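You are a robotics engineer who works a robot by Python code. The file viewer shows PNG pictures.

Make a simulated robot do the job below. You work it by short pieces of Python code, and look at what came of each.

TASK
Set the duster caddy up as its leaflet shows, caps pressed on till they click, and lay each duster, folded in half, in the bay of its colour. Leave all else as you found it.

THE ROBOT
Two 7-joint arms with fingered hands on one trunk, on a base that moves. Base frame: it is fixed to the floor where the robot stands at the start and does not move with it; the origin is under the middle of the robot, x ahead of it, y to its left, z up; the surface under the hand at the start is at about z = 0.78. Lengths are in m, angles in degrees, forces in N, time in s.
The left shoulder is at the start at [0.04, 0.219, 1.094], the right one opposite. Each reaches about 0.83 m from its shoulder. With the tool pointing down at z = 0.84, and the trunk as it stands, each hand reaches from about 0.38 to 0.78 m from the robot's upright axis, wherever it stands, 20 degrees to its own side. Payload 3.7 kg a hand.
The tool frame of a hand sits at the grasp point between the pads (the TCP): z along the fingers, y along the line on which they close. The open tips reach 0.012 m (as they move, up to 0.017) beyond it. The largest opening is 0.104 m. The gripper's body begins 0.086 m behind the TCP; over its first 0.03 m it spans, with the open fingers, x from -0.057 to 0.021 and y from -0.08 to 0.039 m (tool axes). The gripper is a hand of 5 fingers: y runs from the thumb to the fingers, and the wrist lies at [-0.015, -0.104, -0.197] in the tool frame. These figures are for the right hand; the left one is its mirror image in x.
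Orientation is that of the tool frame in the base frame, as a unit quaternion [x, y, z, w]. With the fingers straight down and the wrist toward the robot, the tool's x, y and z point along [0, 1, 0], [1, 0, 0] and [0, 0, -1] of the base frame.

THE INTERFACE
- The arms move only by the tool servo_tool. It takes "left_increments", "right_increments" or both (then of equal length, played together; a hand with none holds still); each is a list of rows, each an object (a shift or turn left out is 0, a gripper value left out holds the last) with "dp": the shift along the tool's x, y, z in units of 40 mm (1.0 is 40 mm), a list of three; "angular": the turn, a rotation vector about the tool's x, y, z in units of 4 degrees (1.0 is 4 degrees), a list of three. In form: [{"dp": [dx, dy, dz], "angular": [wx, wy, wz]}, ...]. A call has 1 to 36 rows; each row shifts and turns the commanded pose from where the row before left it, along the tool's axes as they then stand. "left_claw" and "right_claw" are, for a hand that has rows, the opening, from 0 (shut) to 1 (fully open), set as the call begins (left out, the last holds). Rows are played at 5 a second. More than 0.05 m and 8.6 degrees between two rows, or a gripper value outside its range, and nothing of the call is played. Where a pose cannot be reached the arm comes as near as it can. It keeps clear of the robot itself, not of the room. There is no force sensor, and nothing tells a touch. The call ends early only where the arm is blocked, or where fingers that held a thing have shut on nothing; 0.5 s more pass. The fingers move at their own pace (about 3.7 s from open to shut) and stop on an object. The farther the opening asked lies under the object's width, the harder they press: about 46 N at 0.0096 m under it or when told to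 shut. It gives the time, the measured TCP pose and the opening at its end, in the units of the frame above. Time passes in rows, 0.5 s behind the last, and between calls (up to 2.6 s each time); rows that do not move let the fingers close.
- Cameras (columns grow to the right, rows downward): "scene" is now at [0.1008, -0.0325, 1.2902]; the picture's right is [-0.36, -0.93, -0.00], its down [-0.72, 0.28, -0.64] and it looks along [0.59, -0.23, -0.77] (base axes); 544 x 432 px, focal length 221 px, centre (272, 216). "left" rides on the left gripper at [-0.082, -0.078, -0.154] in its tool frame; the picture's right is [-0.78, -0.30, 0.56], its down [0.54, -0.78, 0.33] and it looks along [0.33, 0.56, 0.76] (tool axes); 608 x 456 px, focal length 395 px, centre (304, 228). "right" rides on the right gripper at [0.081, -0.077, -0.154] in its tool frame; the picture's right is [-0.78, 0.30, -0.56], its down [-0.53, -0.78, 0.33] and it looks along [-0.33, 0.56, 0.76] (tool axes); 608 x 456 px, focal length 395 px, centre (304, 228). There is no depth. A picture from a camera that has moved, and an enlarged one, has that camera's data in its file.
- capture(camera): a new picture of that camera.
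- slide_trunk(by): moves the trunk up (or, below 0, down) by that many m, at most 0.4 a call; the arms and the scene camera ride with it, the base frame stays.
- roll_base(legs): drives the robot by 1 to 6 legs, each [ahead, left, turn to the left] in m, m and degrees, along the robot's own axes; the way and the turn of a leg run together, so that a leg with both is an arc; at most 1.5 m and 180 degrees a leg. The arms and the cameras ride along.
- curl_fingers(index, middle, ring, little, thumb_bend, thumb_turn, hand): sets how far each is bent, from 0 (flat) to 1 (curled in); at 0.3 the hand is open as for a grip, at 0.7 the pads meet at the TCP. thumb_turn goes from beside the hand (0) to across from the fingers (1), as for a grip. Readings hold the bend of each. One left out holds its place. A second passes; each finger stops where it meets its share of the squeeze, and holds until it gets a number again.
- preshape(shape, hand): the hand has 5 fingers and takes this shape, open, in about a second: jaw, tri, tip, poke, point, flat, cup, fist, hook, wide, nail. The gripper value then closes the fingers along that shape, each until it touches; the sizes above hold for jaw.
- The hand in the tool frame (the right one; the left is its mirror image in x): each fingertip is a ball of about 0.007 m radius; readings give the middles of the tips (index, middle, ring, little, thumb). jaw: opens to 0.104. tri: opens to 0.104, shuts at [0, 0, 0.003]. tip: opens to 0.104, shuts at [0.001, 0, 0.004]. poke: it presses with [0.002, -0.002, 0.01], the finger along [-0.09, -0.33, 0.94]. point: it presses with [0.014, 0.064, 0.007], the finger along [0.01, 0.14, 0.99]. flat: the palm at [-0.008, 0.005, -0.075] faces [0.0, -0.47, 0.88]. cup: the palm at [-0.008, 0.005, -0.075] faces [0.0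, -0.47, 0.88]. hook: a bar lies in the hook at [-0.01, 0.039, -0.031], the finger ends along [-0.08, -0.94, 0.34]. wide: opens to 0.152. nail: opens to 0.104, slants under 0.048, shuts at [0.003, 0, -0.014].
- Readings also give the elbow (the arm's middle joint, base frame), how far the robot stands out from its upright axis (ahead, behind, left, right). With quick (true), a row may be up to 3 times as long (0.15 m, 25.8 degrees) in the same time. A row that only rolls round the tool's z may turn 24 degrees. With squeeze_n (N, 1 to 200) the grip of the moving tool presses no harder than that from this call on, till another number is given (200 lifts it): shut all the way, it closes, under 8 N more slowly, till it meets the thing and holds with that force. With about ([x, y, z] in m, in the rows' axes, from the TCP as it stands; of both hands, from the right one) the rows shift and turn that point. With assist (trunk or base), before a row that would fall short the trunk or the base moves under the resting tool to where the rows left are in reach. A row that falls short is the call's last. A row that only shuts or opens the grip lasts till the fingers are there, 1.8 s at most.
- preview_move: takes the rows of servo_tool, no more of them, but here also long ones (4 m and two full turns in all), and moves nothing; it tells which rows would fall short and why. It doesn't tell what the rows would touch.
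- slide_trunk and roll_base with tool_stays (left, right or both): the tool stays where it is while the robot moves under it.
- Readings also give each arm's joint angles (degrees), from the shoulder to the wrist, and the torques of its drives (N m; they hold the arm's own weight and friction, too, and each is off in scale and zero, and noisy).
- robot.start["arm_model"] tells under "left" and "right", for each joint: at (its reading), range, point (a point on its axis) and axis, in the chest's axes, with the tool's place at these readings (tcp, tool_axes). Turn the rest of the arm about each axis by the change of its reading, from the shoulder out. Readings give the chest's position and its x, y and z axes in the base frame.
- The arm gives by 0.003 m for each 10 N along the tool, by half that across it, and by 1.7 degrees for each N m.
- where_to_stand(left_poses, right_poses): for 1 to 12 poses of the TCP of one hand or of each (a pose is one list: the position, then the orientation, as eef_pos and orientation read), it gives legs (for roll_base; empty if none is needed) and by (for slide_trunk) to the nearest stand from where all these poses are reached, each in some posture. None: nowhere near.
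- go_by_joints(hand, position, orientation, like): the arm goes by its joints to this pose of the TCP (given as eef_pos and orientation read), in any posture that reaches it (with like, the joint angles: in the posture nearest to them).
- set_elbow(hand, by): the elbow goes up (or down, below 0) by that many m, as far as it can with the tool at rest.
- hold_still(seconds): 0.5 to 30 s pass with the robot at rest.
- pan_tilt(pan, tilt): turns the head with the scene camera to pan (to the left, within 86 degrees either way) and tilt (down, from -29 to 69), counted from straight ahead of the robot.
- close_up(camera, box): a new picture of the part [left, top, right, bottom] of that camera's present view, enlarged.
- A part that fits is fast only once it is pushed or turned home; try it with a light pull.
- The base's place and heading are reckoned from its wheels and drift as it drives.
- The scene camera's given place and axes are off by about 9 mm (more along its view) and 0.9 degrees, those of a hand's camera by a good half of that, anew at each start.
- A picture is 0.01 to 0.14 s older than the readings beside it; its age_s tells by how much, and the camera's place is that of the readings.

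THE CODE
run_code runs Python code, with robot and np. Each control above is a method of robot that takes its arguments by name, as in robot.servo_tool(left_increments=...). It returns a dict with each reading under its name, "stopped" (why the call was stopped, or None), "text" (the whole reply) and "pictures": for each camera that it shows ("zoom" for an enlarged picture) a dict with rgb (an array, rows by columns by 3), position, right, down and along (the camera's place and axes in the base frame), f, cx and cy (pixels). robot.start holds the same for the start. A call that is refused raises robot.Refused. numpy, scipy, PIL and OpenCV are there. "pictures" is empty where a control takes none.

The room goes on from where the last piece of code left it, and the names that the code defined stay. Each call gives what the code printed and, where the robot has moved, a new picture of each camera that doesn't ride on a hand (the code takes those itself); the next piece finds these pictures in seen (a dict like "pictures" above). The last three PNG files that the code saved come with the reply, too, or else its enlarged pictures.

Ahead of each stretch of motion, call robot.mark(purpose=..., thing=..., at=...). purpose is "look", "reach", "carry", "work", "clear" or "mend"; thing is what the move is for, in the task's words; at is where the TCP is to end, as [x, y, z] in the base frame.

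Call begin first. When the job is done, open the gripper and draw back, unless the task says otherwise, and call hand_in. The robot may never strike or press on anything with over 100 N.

Request:
begin()

```text
The code runs in /workdir/runs/start0.
t: 0.0
left_eef_pos: [0.5138, 0.0945, 0.9718]
left_orientation: [0.703, 0.711, 0.0, -0.002]
left_opening: 0.1037
left_shape: jaw
left_bend: [0.3, 0.3, 0.3, 0.3, 0.3, 0.97]
left_fingertips: [[-0.0065, 0.0575, 0.0027], [0.0116, 0.059, 0.0034], [0.0277, 0.0594, -0.0007], [0.0426, 0.0572, -0.0195], [-0.0003, -0.0584, 0.0016]]
left_joint angles: [83.2, 31.6, -67.0, 107.9, 54.4, -98.1, 66.5]
left_joint torques: [14.75, 0.42, 6.09, 1.61, -0.57, 0.18, -0.21]
left_elbow: [0.3189, 0.37, 1.0689]
right_eef_pos: [0.4231, -0.3568, 0.9975]
right_orientation: [0.708, 0.706, -0.004, -0.001]
right_opening: 0.1037
right_shape: jaw
right_bend: [0.3, 0.3, 0.3, 0.3, 0.3, 0.97]
right_fingertips: [[0.0063, 0.0578, 0.0026], [-0.011, 0.0587, 0.0041], [-0.0274, 0.0592, -0.0009], [-0.0432, 0.0566, -0.0194], [0.0007, -0.0593, 0.0015]]
right_joint angles: [-2.8, 109.5, 12.4, 121.8, 87.8, -58.3, 41.3]
right_joint torques: [7.06, 8.97, 5.86, -2.04, -0.33, 0.54, 0.09]
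right_elbow: [0.0651, -0.517, 1.203]
trunk travel left (down, up): [-0.331, 0.14]
robot x, y, heading: [0.0004, -0.0048, 0.1]
stands out: [0.59, 0.38, 0.44, 0.6]
chest position: [0.0015, -0.0013, 1.0935]
chest axes: [[1.0, 0.0, -0.0013], [0.0, 1.0, 0.0012], [0.0013, -0.0012, 1.0]]
head pan, tilt: [-21.4, 50.2]
at 0 s; pictures: scene
```

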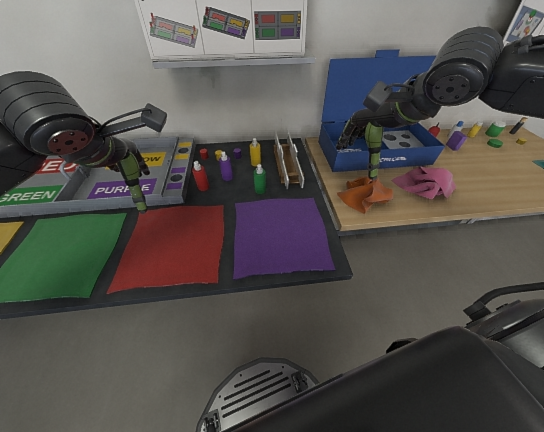

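```python
import numpy as np, cv2, os
from PIL import Image
print(robot.start.keys())
print(robot.start['arm_model'])
p=robot.start['pictures']['scene']
print({k:v for k,v in p.items() if k!='rgb'})
r=robot.close_up(camera='scene',box=[125,0,325,90])
print(r['text'])
r=robot.close_up(camera='scene',box=[160,110,340,230])
r=robot.close_up(camera='scene',box=[0,110,220,270])
```

```text
dict_keys(['stopped', 'text', 't', 'left_eef_pos', 'left_orientation', 'left_opening', 'left_shape', 'left_bend', 'left_fingertips', 'left_joint angles', 'left_joint torques', 'left_elbow', 'right_eef_pos', 'right_orientation', 'right_opening', 'right_shape', 'right_bend', 'right_fingertips', 'right_joint angles', 'right_joint torques', 'right_elbow', 'trunk travel left (down, up)', 'robot x, y, heading', 'stands out', 'chest position', 'chest axes', 'head pan, tilt', 'pictures', 'arm_model'])
{'left': {'at': [83.22, 31.57, -66.96, 107.86, 54.36, -98.07, 66.54], 'range': [[-66.0, 170.0], [-23.0, 147.0], [-147.0, 147.0], [2.0, 144.0], [-164.0, 164.0], [-115.0, 115.0], [-172.0, 172.0]], 'point': [[0.0386, 0.1519, 0.0005], [0.0386, 0.2204, 0.0004], [0.1191, 0.2703, -0.0091], [0.3174, 0.3708, -0.0247], [0.3592, 0.291, 0.0081], [0.4068, 0.1106, 0.0774], [0.4399, 0.1109, 0.0334]], 'axis': [[0.0, -1.0, 0.0012], [0.1167, 0.0012, 0.9932], [-0.8462, -0.5234, 0.1001], [0.0961, -0.3346, -0.9374], [-0.2393, 0.9064, -0.3481], [-0.7292, -0.4045, -0.5519], [-0.6012, -0.0067, 0.7991]], 'slides': [False, False, False, False, False, False, False], 'tcp': [0.5113, 0.0968, -0.12], 'tool_axes': [[-0.0096, 1.0, 0.0011], [1.0, 0.0096, -0.0008], [-0.0008, 0.0011, -1.0]]}, 'right': {'at': [-2.8, 109.46, 12.4, 121.79, 87.82, -58.27, 41.27], 'range': [[-66.0, 170.0], [-23.0, 147.0], [-147.0, 147.0], [2.0, 144.0], [-164.0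, 164.0], [-115.0, 115.0], [-172.0, 172.0]], 'point': [[0.0386, -0.1493, 0.0008], [0.0386, -0.2178, 0.0009], [0.0401, -0.3075, 0.0327], [0.0633, -0.5154, 0.1099], [0.1516, -0.4784, 0.1131], [0.3167, -0.3674, 0.1045], [0.3496, -0.3679, 0.0604]], 'axis': [[0.0, -1.0, 0.0012], [-0.9989, 0.0001, 0.0476], [0.0158, -0.9425, 0.3338], [-0.1707, 0.3264, 0.9297], [0.829, 0.5575, -0.0435], [0.5256, -0.7503, 0.401], [0.5983, -0.009, -0.8012]], 'slides': [False, False, False, False, False, False, False], 'tcp': [0.4203, -0.3545, -0.0933], 'tool_axes': [[0.0038, 1.0, -0.0084], [1.0, -0.0038, -0.0043], [-0.0043, -0.0084, -1.0]]}}
{'position': array([ 0.1008, -0.0325,  1.2902]), 'right': array([-3.646e-01, -9.312e-01, -6.000e-04]), 'down': array([-0.7166,  0.281 , -0.6383]), 'along': array([ 0.5946, -0.2323, -0.7698]), 'f': 220.6, 'cx': 272.0, 'cy': 216.0, 'age_s': 0.022}
2.72 times; it has an f, cx and cy of its own
at 0 s; pictures: 002_zoom.png, 003_zoom.png, 004_zoom.png
```

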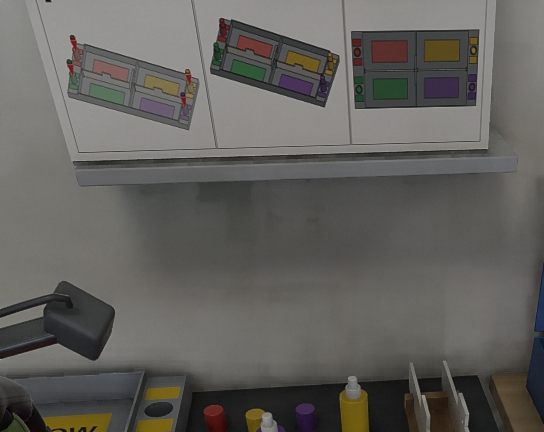

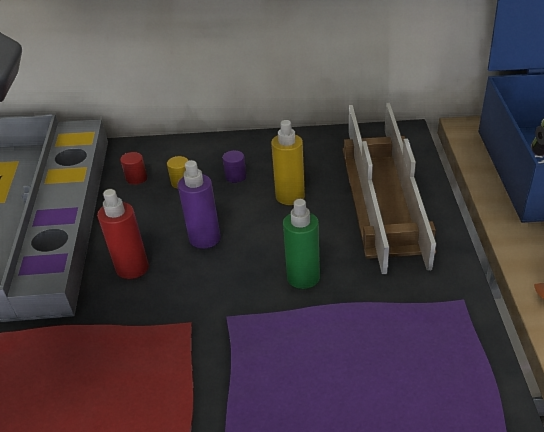

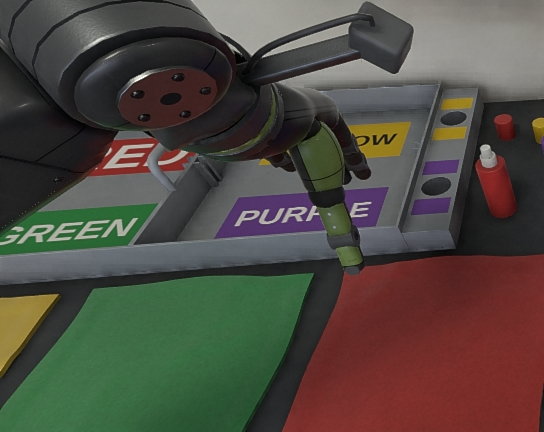

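```python
robot.mark(purpose='look',thing='leaflet',at=[0.5138,0.0945,0.9718])
r=robot.pan_tilt(pan=-8,tilt=15)
print(r['text'])
print({k:v for k,v in r['pictures']['scene'].items() if k!='rgb'})
```

```text
t: 1.4
left_eef_pos: [0.5134, 0.0945, 0.9719]
left_orientation: [0.704, 0.71, 0.0, -0.004]
left_opening: 0.1037
left_shape: jaw
left_bend: [0.3, 0.3, 0.3, 0.3, 0.3, 0.97]
left_fingertips: [[-0.0065, 0.0575, 0.0027], [0.0116, 0.059, 0.0034], [0.0277, 0.0594, -0.0007], [0.0426, 0.0572, -0.0195], [-0.0003, -0.0584, 0.0016]]
left_joint angles: [83.2, 31.5, -66.9, 107.9, 54.4, -98.2, 66.5]
left_joint torques: [14.78, 0.47, 6.04, 2.14, -0.59, 0.18, -0.22]
left_elbow: [0.3191, 0.3691, 1.069]
right_eef_pos: [0.4227, -0.3567, 0.9978]
right_orientation: [0.708, 0.706, -0.005, -0.001]
right_opening: 0.1037
right_shape: jaw
right_bend: [0.3, 0.3, 0.3, 0.3, 0.3, 0.97]
right_fingertips: [[0.0063, 0.0578, 0.0026], [-0.011, 0.0587, 0.0041], [-0.0274, 0.0592, -0.0009], [-0.0432, 0.0566, -0.0194], [0.0007, -0.0593, 0.0015]]
right_joint angles: [-2.7, 109.4, 12.4, 121.8, 88.0, -58.4, 41.2]
right_joint torques: [6.8, 9.02, 5.94, -2.16, -0.34, 0.55, 0.09]
right_elbow: [0.0651, -0.517, 1.203]
trunk travel left (down, up): [-0.331, 0.14]
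robot x, y, heading: [0.0004, -0.0048, 0.1]
stands out: [0.59, 0.38, 0.44, 0.6]
chest position: [0.0014, -0.0013, 1.0935]
chest axes: [[1.0, 0.0, -0.0013], [0.0, 1.0, 0.0012], [0.0013, -0.0012, 1.0]]
head pan, tilt: [-7.9, 15.1]
Traceback (most recent call last):
  File "code2", line 5, in <module>
    print({k:v for k,v in r['pictures']['scene'].items() if k!='rgb'})
                          ~~~~~~~~~~~~~^^^^^^^^^
KeyError: 'scene'
at 1 s; pictures: scene
```

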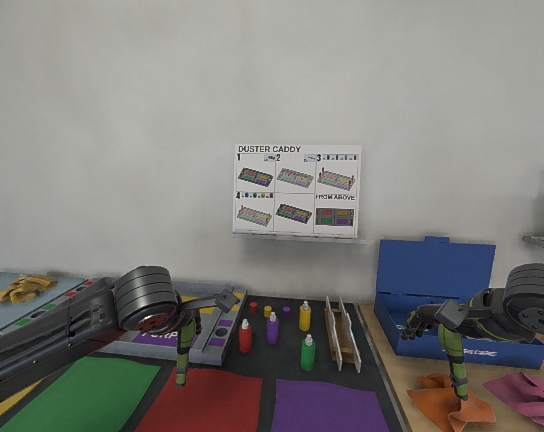

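```python
def zoom(cam,box,name=None,up=1):
    r=robot.close_up(camera=cam,box=box)
    p=r['pictures']['zoom']
    if name:
        im=Image.fromarray(p['rgb'])
        if up!=1: im=im.resize((int(im.width*up),int(im.height*up)),Image.LANCZOS)
        im.save(name)
    return p
z1=zoom('scene',[228,138,368,243],'a.png',2)
z2=zoom('scene',[232,148,322,200],'b.png',2)
z3=zoom('scene',[278,148,368,200],'c.png',2)
```

```text
at 1 s; pictures: a.png, b.png, c.png
```

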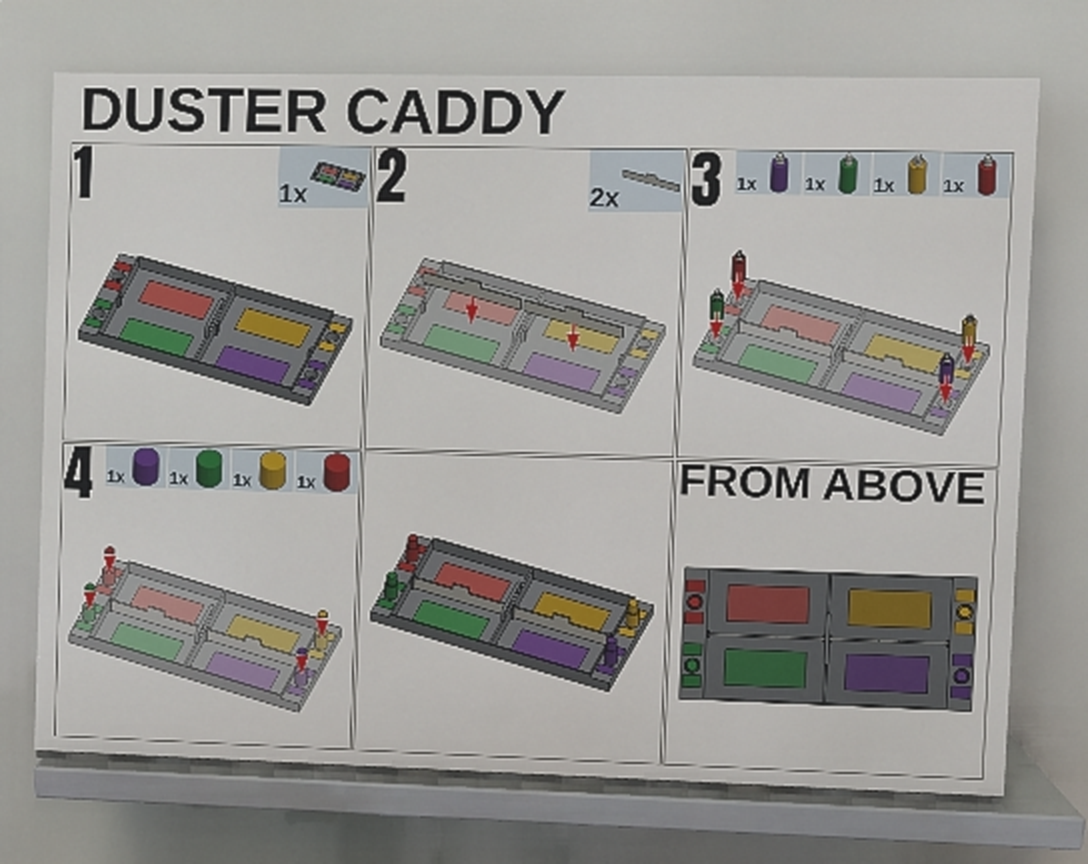

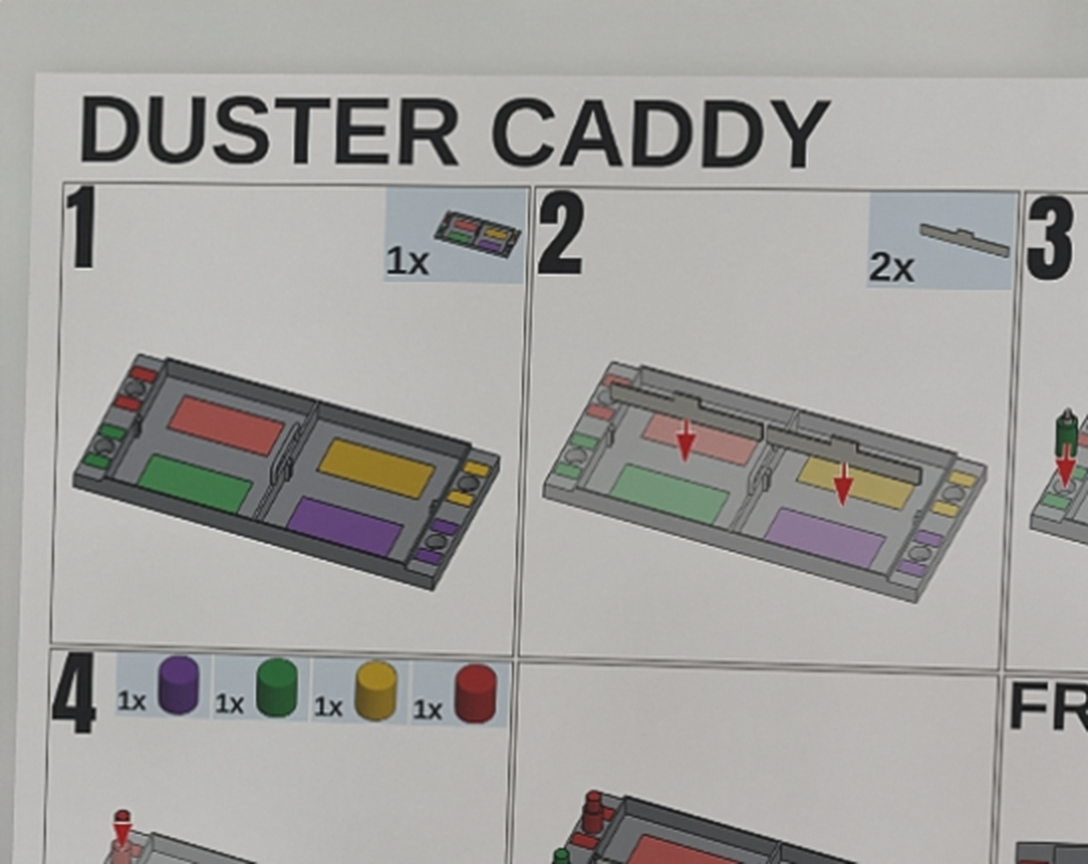

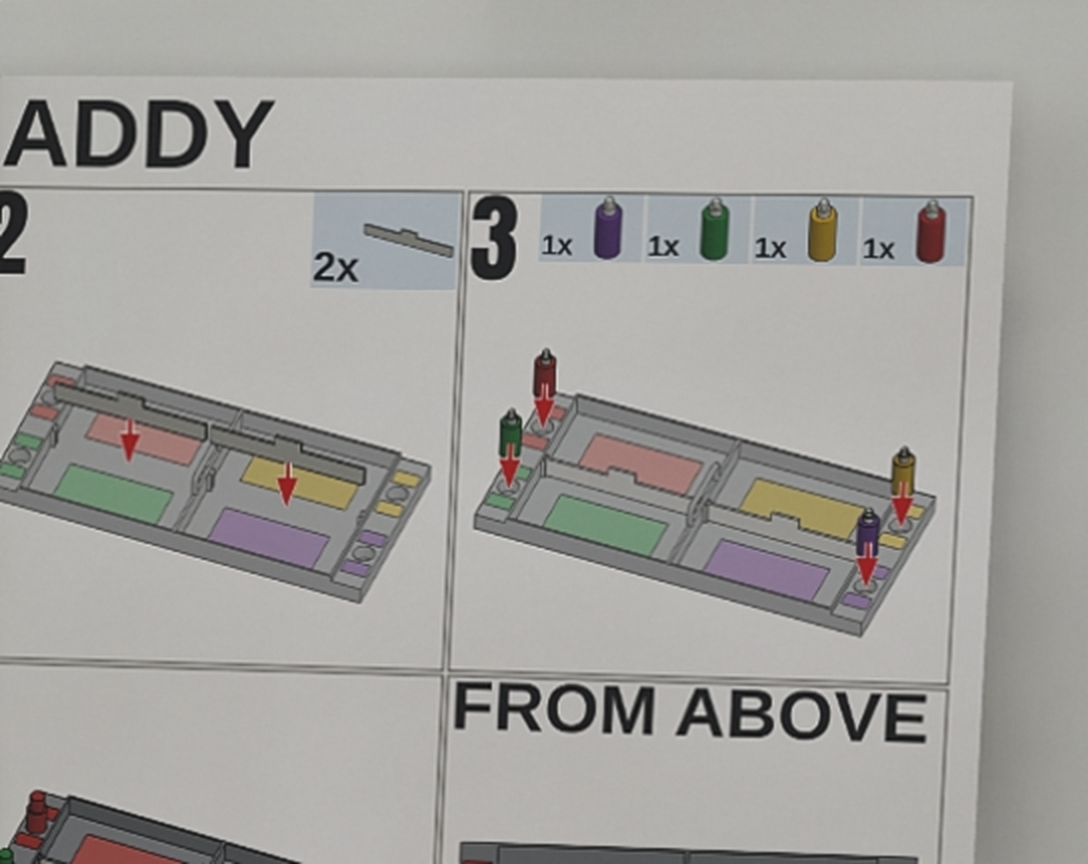

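```python
S=[robot.start['pictures']['scene'], seen['scene']]
z2=zoom('scene',[232,188,322,240],'a.png',2)
z3=zoom('scene',[278,188,368,240],'b.png',2)
zl=zoom('scene',[225,285,375,385],'c.png',2)
```

```text
at 1 s; pictures: a.png, b.png, c.png
```

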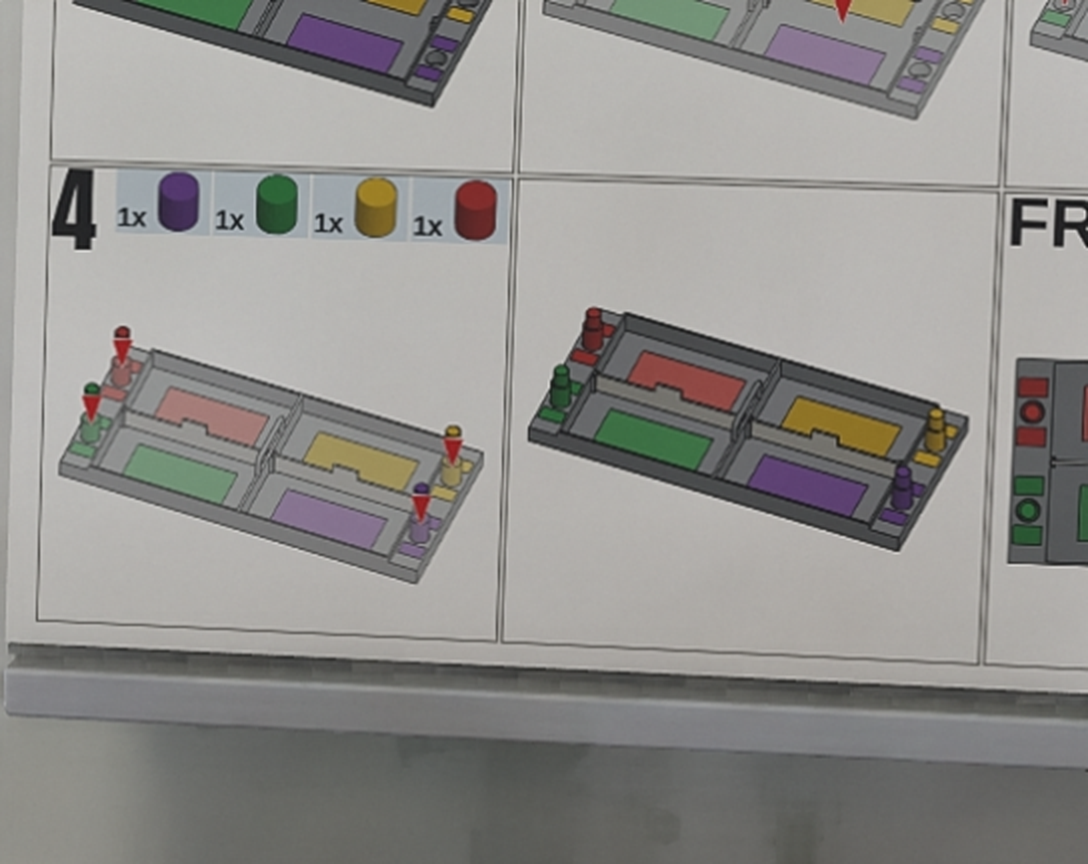

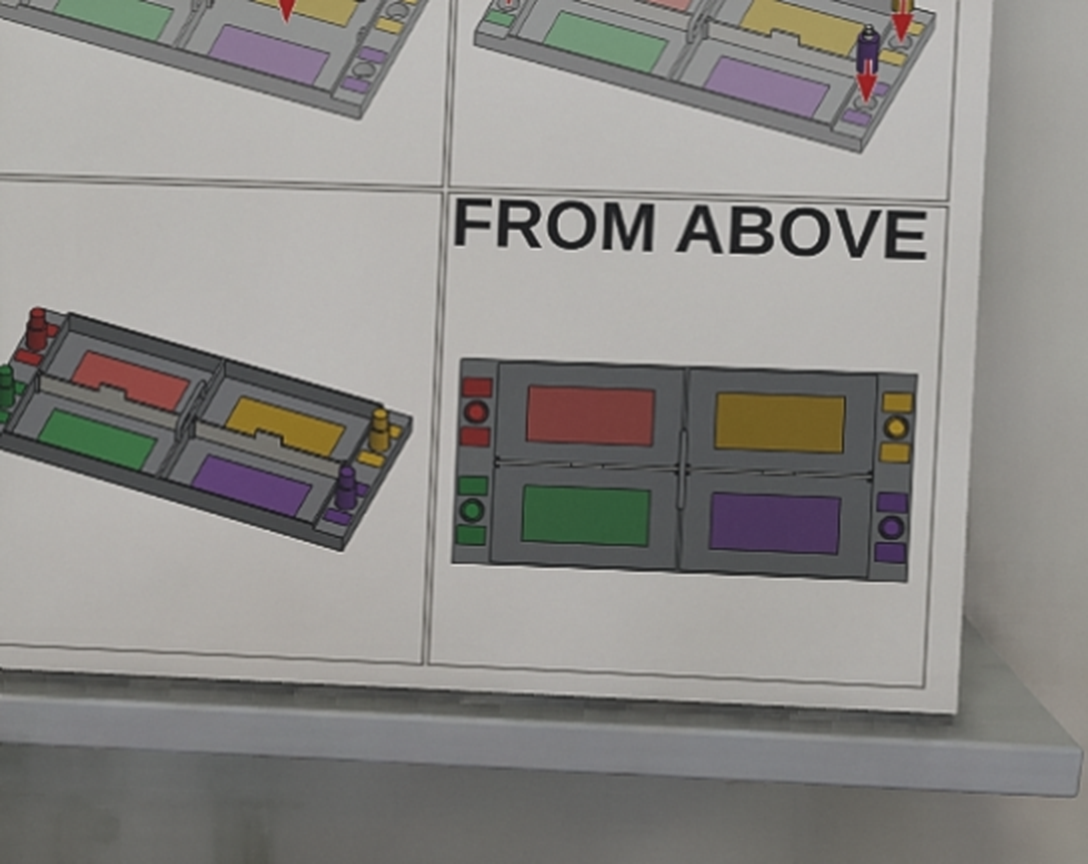

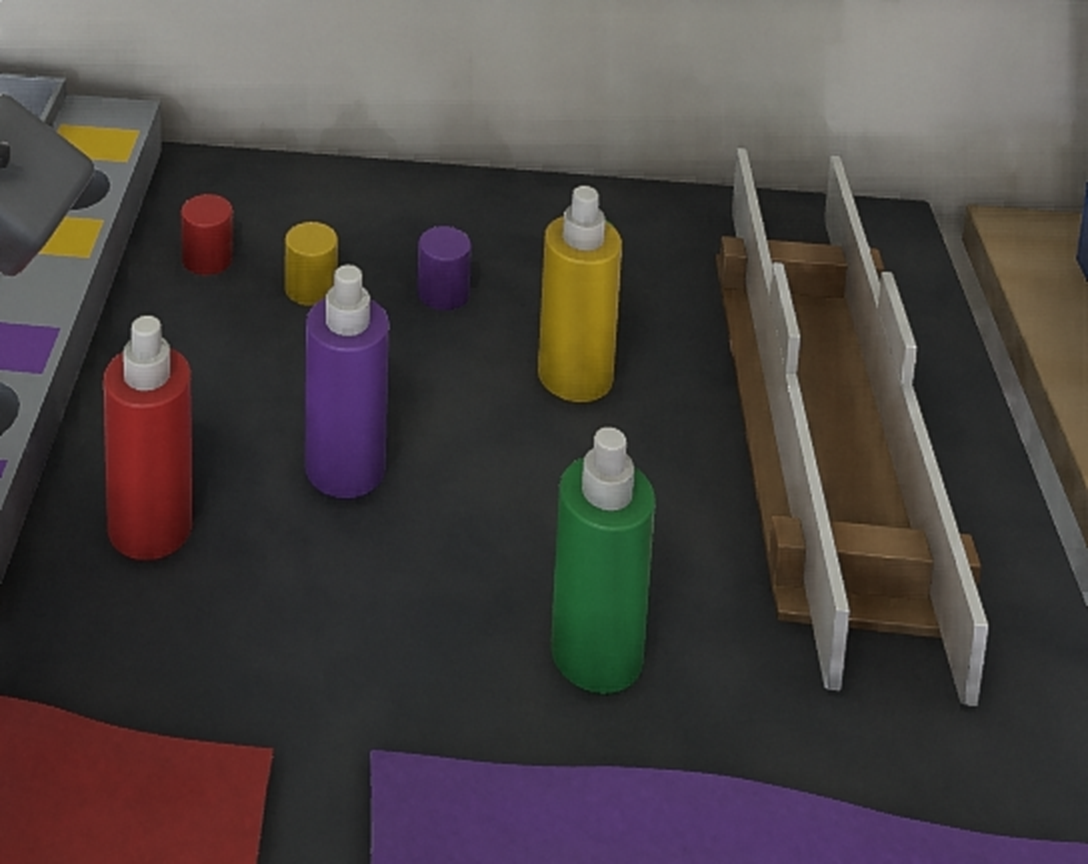

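```python
def cap(cam,name=None,up=1):
    r=robot.capture(camera=cam)
    p=r['pictures'][cam]
    if name:
        im=Image.fromarray(p['rgb'])
        if up!=1: im=im.resize((int(im.width*up),int(im.height*up)),Image.LANCZOS)
        im.save(name)
    return p
L0=cap('left','a.png',1.5); R0=cap('right','b.png',1.5)
robot.mark(purpose='look',thing='duster caddy',at=[0.5138,0.0945,0.9718])
r=robot.pan_tilt(pan=25,tilt=45)
```

```text
at 3 s; pictures: scene, a.png, b.png
```

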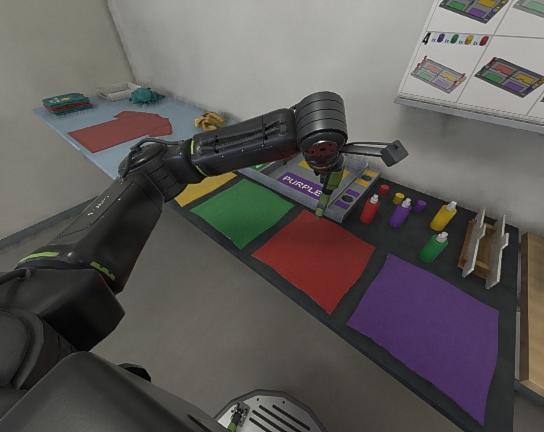

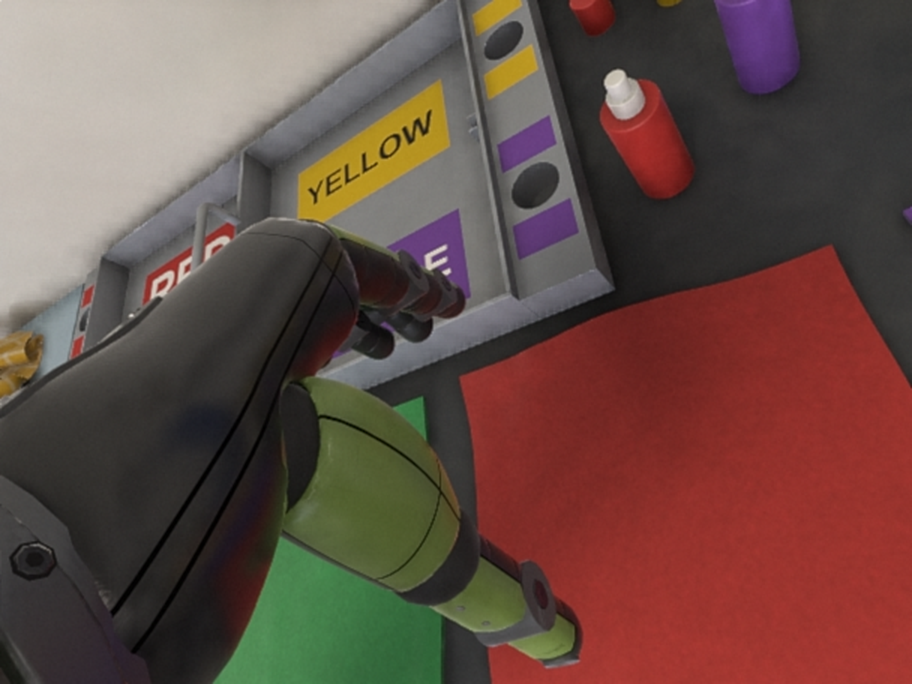

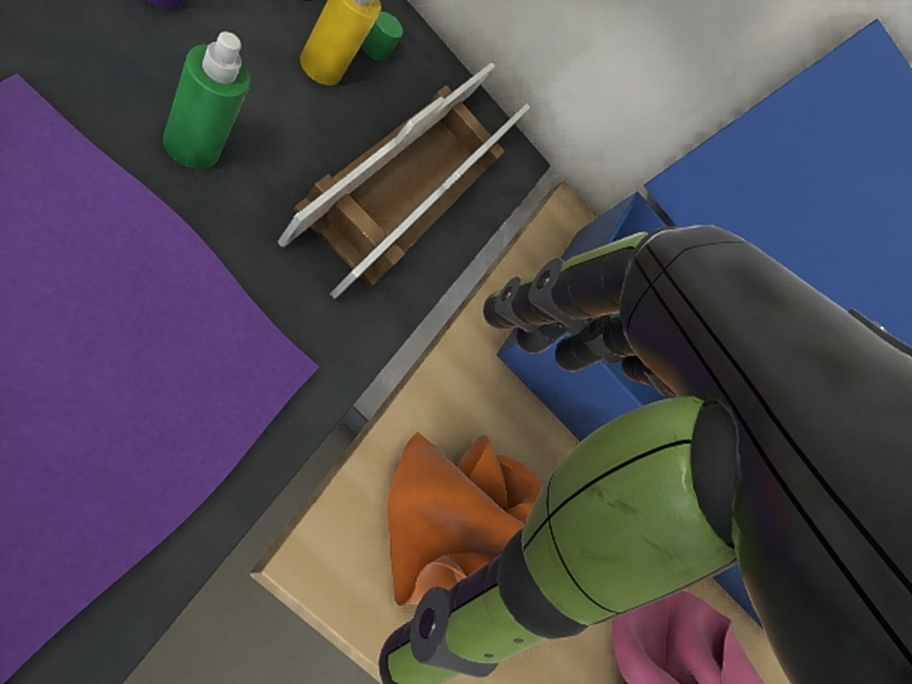

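```python
from scipy.spatial.transform import Rotation as Rot, Slerp
from scipy.optimize import least_squares
S.append(seen['scene'])
def ray(p,u,v):
    d=np.array(p['along'])+np.array(p['right'])*(u-p['cx'])/p['f']+np.array(p['down'])*(v-p['cy'])/p['f']
    return np.array(p['position'],float), d/np.linalg.norm(d)
def bp(p,u,v,z):
    o,d=ray(p,u,v); return o+d*(z-o[2])/d[2]
def proj(p,X):
    X=np.asarray(X,float)-np.array(p['position']); zc=X@np.array(p['along'])
    return np.stack([p['cx']+p['f']*(X@np.array(p['right']))/zc, p['cy']+p['f']*(X@np.array(p['down']))/zc],-1)
def tri(obs):
    A=np.zeros((3,3));b=np.zeros(3)
    for p,u,v in obs:
        o,d=ray(p,u,v);M=np.eye(3)-np.outer(d,d);A+=M;b+=M@o
    X=np.linalg.solve(A,b)
    return X,[float(np.linalg.norm(np.cross(X-ray(p,u,v)[0],ray(p,u,v)[1]))) for p,u,v in obs]
def ortho(p,z,xr,yr,res=0.001,grid=0.05,name=None):
    xs=np.arange(xr[1],xr[0],-res); ys=np.arange(yr[1],yr[0],-res)
    Y,X=np.meshgrid(ys,xs)
    P=np.stack([X,Y,np.full_like(X,z)],-1)
    uv=proj(p,P).astype(np.float32)
    behind=((P-np.array(p['position']))@np.array(p['along']))<=0
    uv[behind]=-10
    im=cv2.remap(p['rgb'],uv[...,0]-0.5,uv[...,1]-0.5,cv2.INTER_CUBIC)
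    im=np.ascontiguousarray(im)
    if grid:
        ov=im.copy()
        for x in np.arange(np.ceil(xr[0]/grid)*grid,xr[1],grid):
            r_=int(round((xr[1]-x)/res)); cv2.line(ov,(0,r_),(im.shape[1],r_),(255,255,255),1)
        for y in np.arange(np.ceil(yr[0]/grid)*grid,yr[1],grid):
            c=int(round((yr[1]-y)/res)); cv2.line(ov,(c,0),(c,im.shape[0]),(255,255,255),1)
        im=cv2.addWeighted(ov,0.3,im,0.7,0)
        for x in np.arange(np.ceil(xr[0]/grid)*grid,xr[1],grid):
            r_=int(round((xr[1]-x)/res)); cv2.putText(im,'%.2f'%x,(2,r_-2),0,0.4,(0,255,255),1)
        for y in np.arange(np.ceil(yr[0]/grid)*grid,yr[1],grid):
            c=int(round((yr[1]-y)/res)); cv2.putText(im,'%.2f'%y,(c+1,12),0,0.35,(0,255,255),1)
    if name: Image.fromarray(im).save(name)
    return im
print('red duster far right corner',tri([(S[0],223.5,205.5),(L0,833/1.5,246/1.5),(zl,273/2,749/2)]))
print('purple far left',tri([(S[0],235,203.5),(R0,17/1.5,74/1.5),(zl,371/2,751/2)]))
print('purple far right',tri([(S[0],313.8,197.8),(R0,319/1.5,368/1.5)]))
print('table corner',tri([(zl,929/2,201/2),(R0,550/1.5,166/1.5)]))
print('div1 near top',tri([(zl,841/2,610/2),(R0,297/1.5,214/1.5)]), 'far top',tri([(zl,742/2,150/2),(R0,492/1.5,66/1.5)]))
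print('div2 near top',tri([(zl,980/2,623/2),(R0,352/1.5,274/1.5)]), 'far top',tri([(zl,836/2,158/2),(R0,527/1.5,106/1.5)]))
print('green top',tri([(zl,610/2,438/2),(R0,229/1.5,41/1.5)]))
print('red top',tri([(zl,146/2,325/2),(L0,616/1.5,79/1.5)]))
ortho(S[0],0.78,(0.3,0.95),(-0.45,0.75),name='a.png');ortho(S[2],0.78,(0.3,0.95),(-0.35,0.95),name='b.png');
```

```text
red duster far right corner (array([ 0.59605162, -0.06061803,  0.76979647]), [0.0027649501389352456, 0.0074951103595255995, 0.00981622265117505])
purple far left (array([ 0.59963054, -0.09529972,  0.75941625]), [0.005046048903946201, 0.004883240940897181, 0.009110109993625276])
purple far right (array([ 0.54239295, -0.35681682,  0.75037019]), [0.0016555241662366976, 0.0016555241662367186])
table corner (array([ 0.87076089, -0.46396939,  0.76997154]), [0.01301592575105849, 0.013015925751058588])
div1 near top (array([ 0.61135806, -0.2828789 ,  0.78566888]), [0.009428162534370732, 0.009428162534370798]) far top (array([ 0.8743465 , -0.34955035,  0.81033808]), [0.01118080561232938, 0.011180805612329524])
div2 near top (array([ 0.60588269, -0.34069037,  0.77356833]), [0.0078669422622531, 0.007866942262252796]) far top (array([ 0.85225552, -0.39516982,  0.81715996]), [0.012146734732299595, 0.01214673473229957])
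green top (array([ 0.635412  , -0.19350731,  0.857338  ]), [0.008212685734343047, 0.008212685734343103])
red top (array([ 0.68032378, -0.0154561 ,  0.89011574]), [0.005890728478297593, 0.005890728478297691])
at 3 s; pictures: a.png, b.png
```

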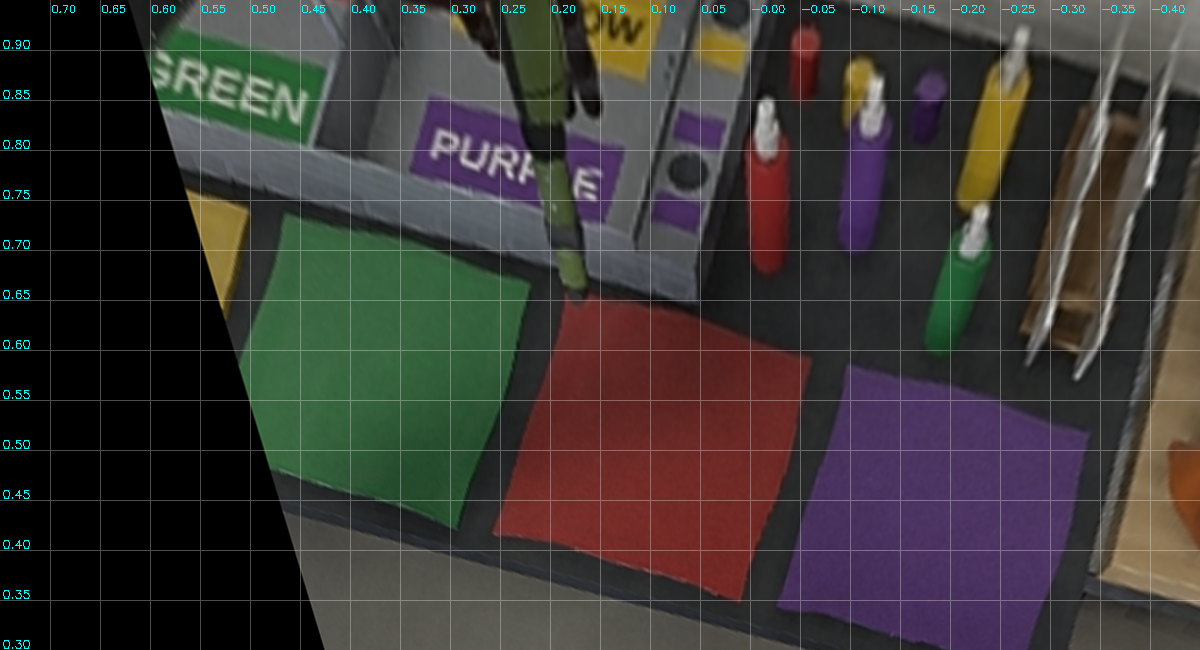

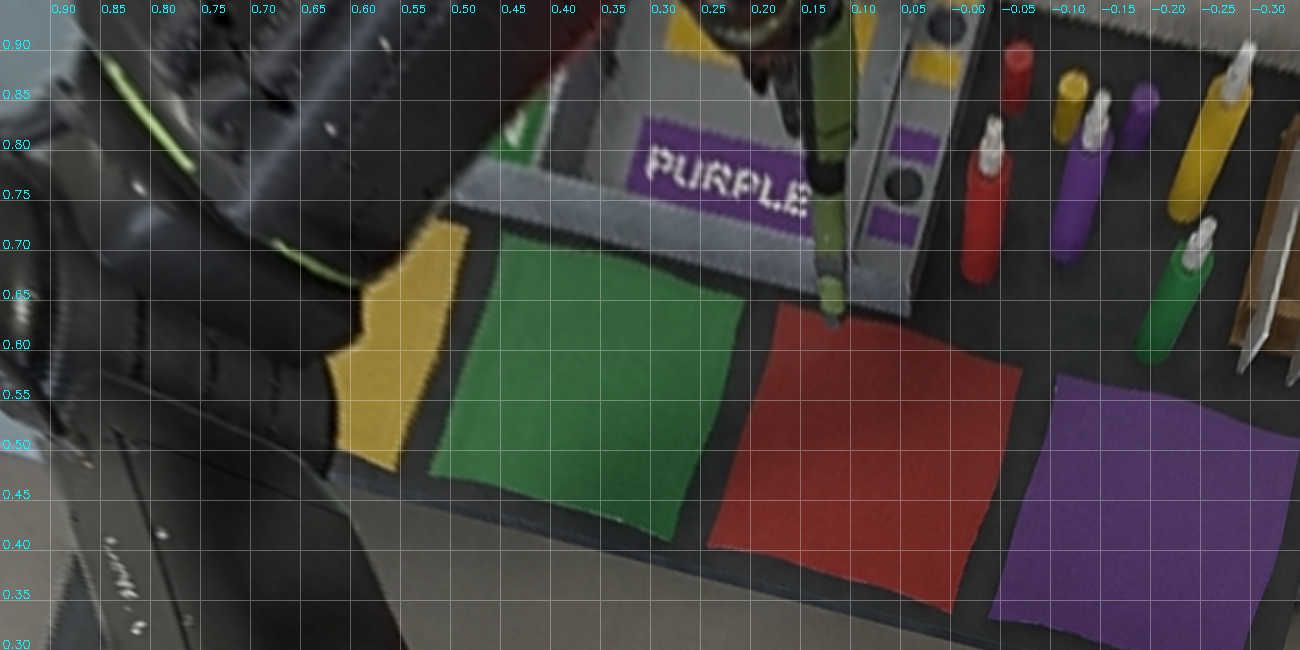

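```python
zL1=zoom('left',[270,40,380,122],'a.png',1.5)
zL2=zoom('left',[60,70,220,190],'b.png',1.5)
zR1=zoom('right',[160,20,400,200],'c.png',1.8)
print({k:v for k,v in zL1.items() if k!='rgb'}, zL1['rgb'].shape)
print({k:v for k,v in L0.items() if k!='rgb'})
```

```text
{'position': array([0.4373, 0.012 , 1.1255]), 'right': array([-0.2902, -0.7772, -0.5584]), 'down': array([-0.7844,  0.5274, -0.3264]), 'along': array([ 0.5482,  0.3433, -0.7626]), 'f': 2183.5, 'cx': 187.9, 'cy': 1040.5, 'age_s': 0.018} (456, 608, 3)
{'position': array([0.4373, 0.012 , 1.1255]), 'right': array([-0.2903, -0.7772, -0.5584]), 'down': array([-0.7844,  0.5274, -0.3264]), 'along': array([ 0.5482,  0.3432, -0.7627]), 'f': 395.0, 'cx': 304.0, 'cy': 228.0, 'age_s': 0.033}
at 3 s; pictures: a.png, b.png, c.png
```

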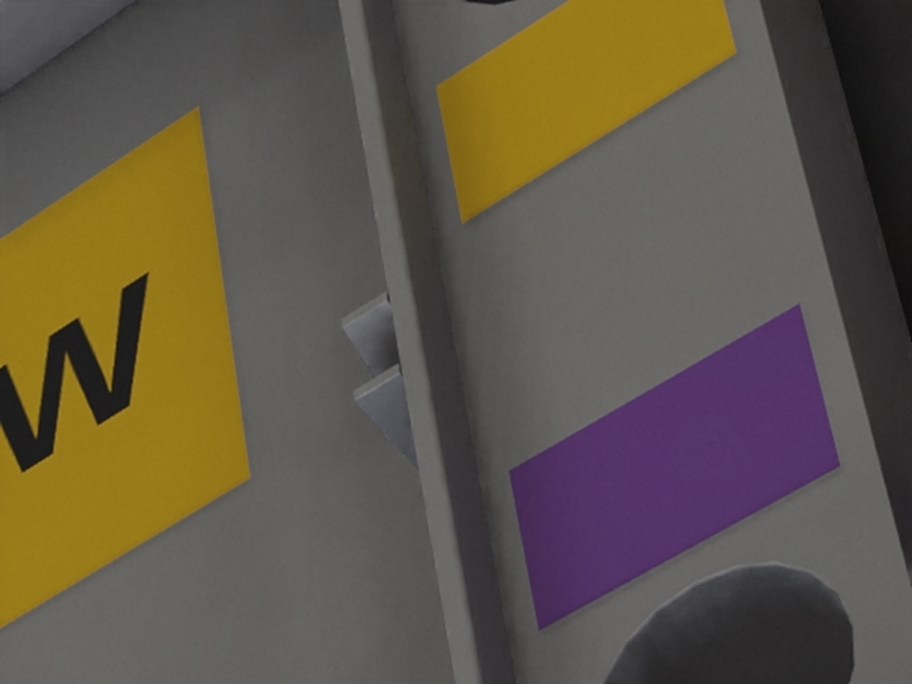

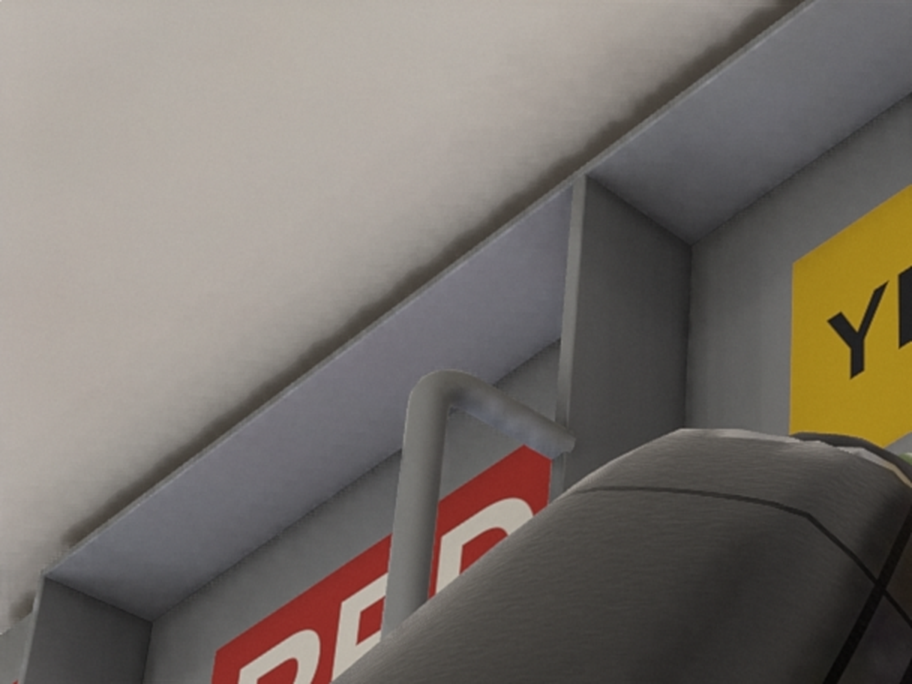

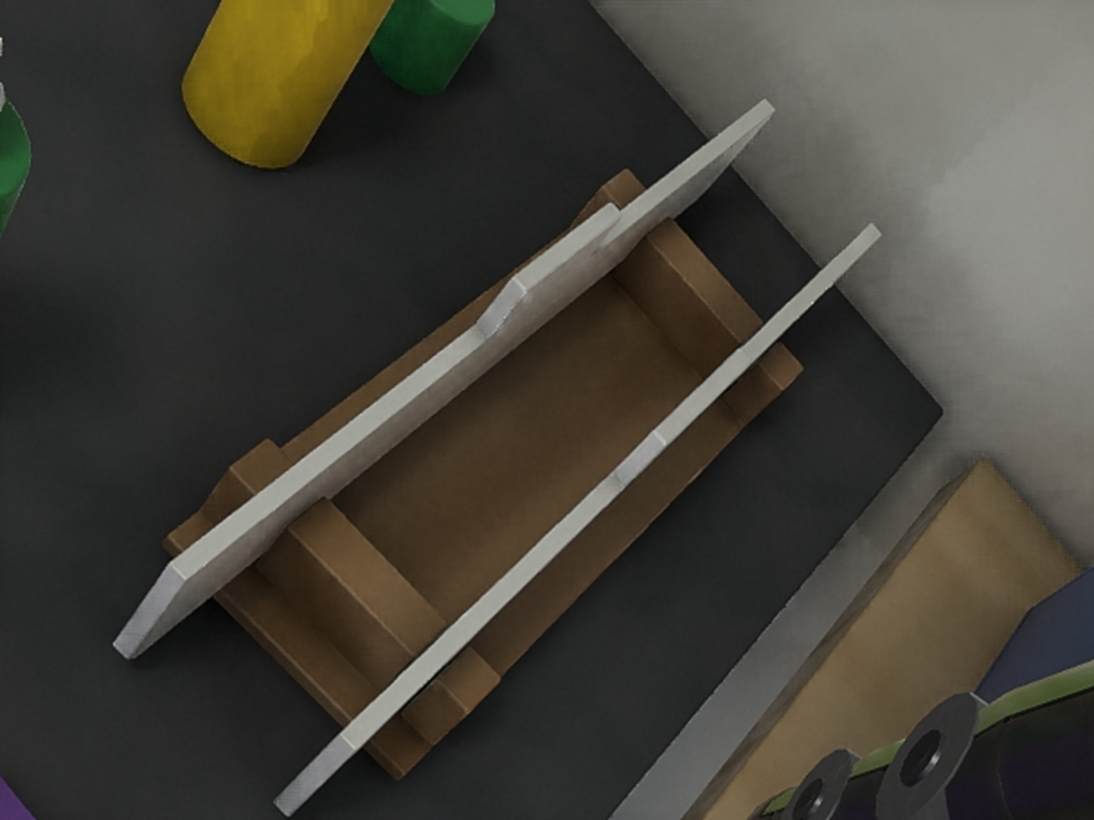

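```python
AM=robot.start['arm_model']
def fk(h,q,full=False):
    m=AM[h]; R=np.eye(3); t=np.zeros(3); pts=[];axs=[]
    for i in range(7):
        a=np.array(m['axis'][i]); a=a/np.linalg.norm(a); p=np.array(m['point'][i])
        pts.append(R@p+t); axs.append(R@a)
        Ri=Rot.from_rotvec(a*np.radians(q[i]-m['at'][i])).as_matrix()
        t=R@(p-Ri@p)+t; R=R@Ri
    P=R@np.array(m['tcp'])+t; Rt=R@Rot.from_matrix(np.array(m['tool_axes']).T).as_matrix()
    return (P,Rt,np.array(pts),np.array(axs)) if full else (P,Rt)
def ik(h,P,R,q0,w=0.0,iters=60):
    rg=np.array(AM[h]['range']); lo=rg[:,0]+3; hi=rg[:,1]-3
    q=np.clip(np.array(q0,float),lo,hi)
    for it in range(iters):
        p,r,pts,axs=fk(h,q,True)
        e=np.r_[P-p,0.25*Rot.from_matrix(R@r.T).as_rotvec()]
        if np.linalg.norm(e)<2e-4: break
        J=np.vstack([np.cross(axs,p-pts).T,0.25*axs.T])
        free=np.ones(7,bool)
        for k in range(3):
            Jf=J*free
            dq=np.degrees(Jf.T@np.linalg.solve(Jf@Jf.T+4e-4*np.eye(6),e))
            bad=((q<=lo+1e-6)&(dq<0))|((q>=hi-1e-6)&(dq>0))
            if not bad.any(): break
            free&=~bad
        m=np.abs(dq).max()
        if m>15: dq*=15/m
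        q=np.clip(q+dq,lo,hi)
    return q,np.linalg.norm(e),pts[3]
def Rz(a): return Rot.from_euler('z',a,degrees=True).as_matrix()
def Rx(a): return Rot.from_euler('x',a,degrees=True).as_matrix()
def Ry(a): return Rot.from_euler('y',a,degrees=True).as_matrix()
RD=np.array([[0,1,0],[1,0,0],[0,0,-1.]]).T
def Rtool(yaw=0,pitch=0,roll=0):
    # yaw: heading of tool y; pitch>0: fingers lean ahead (along tool y); roll>0: fingers lean to the tool's left (tool x)
    return Rz(yaw)@Ry(-pitch)@Rx(roll)@RD
print(Rtool(0,20,0)[:,2],Rtool(0,0,20)[:,2])
st=r
for h in('left','right'):
    P,Rt=fk(h,st[h+'_joint angles']); C=np.array(st['chest axes']).T
    print(h,C@P+st['chest position'],st[h+'_eef_pos'])
print(bp(S[0],262,358,0.3),bp(S[0],262,358,0.2),bp(S[0],262,358,0.1),bp(S[0],197,430,0.25),bp(S[0],318,383,0.25))
def q_of(R): return Rot.from_matrix(R).as_quat().round(5).tolist()
for pos in ([0.85,-0.05,0.84],[0.95,0.0,0.84],[1.1,0.3,0.84]):
    w=robot.where_to_stand(right_poses=[pos+q_of(Rtool(-15))]); print(pos,w['text'])
zb=zoom('scene',[190,370,350,432],'a.png',1.5)
```

```text
[ 0.34202014  0.         -0.93969262] [ 0.          0.34202014 -0.93969262]
left [0.51184069 0.09539614 0.97239882] [0.5134, 0.0945, 0.9719]
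right [ 0.42101414 -0.3554273   0.99937739] [0.4228, -0.3567, 0.9978]
[ 0.22648069 -0.04022305  0.3       ] [ 0.23917314 -0.041003    0.2       ] [ 0.2518656  -0.04178295  0.1       ] [0.11832411 0.23480344 0.25      ] [ 0.08095097 -0.20993045  0.25      ]
[0.85, -0.05, 0.84] legs: [[0.225, 0.15, 0.0]]
by: 0.0
[0.95, 0.0, 0.84] legs: [[0.375, 0.15, 0.0]]
by: 0.0
[1.1, 0.3, 0.84] legs: [[0.375, 0.375, 0.0], [0.0, 0.0, 30.0]]
by: 0.0
at 3 s; pictures: scene, a.png
```

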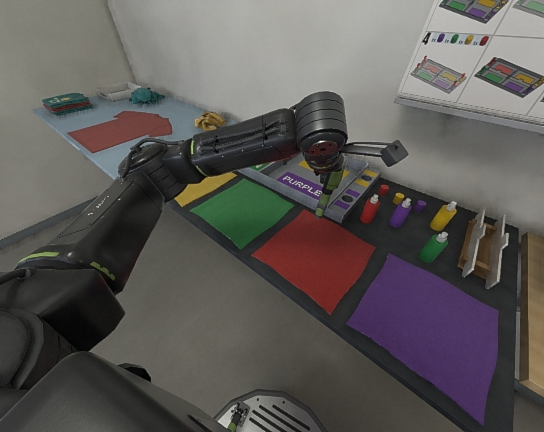

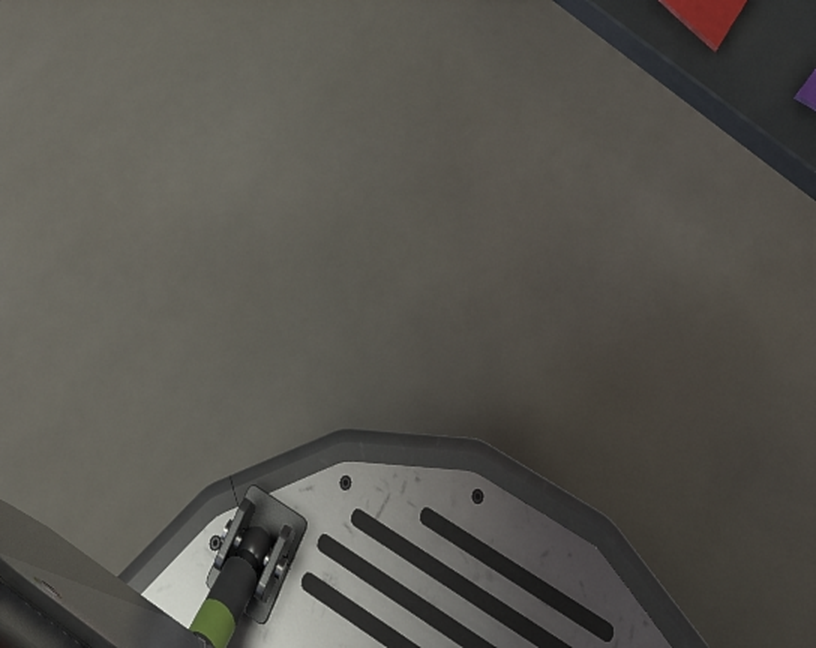

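```python
print(sorted(os.listdir('.')))
for f in sorted(os.listdir('.')):
    if f.endswith('png') and f[0]=='0': print(f, Image.open(f).info)
z2a=zoom('scene',[350,165,530,308],'a.png',2)
z2b=zoom('scene',[250,130,400,249],'b.png',2)
```

```text
['.link', '.mark', '.new', '.shown', 'a.png', 'b.png', 'c.png', 'now.json', 'pics', 'printed.txt']
at 3 s; pictures: a.png, b.png
```

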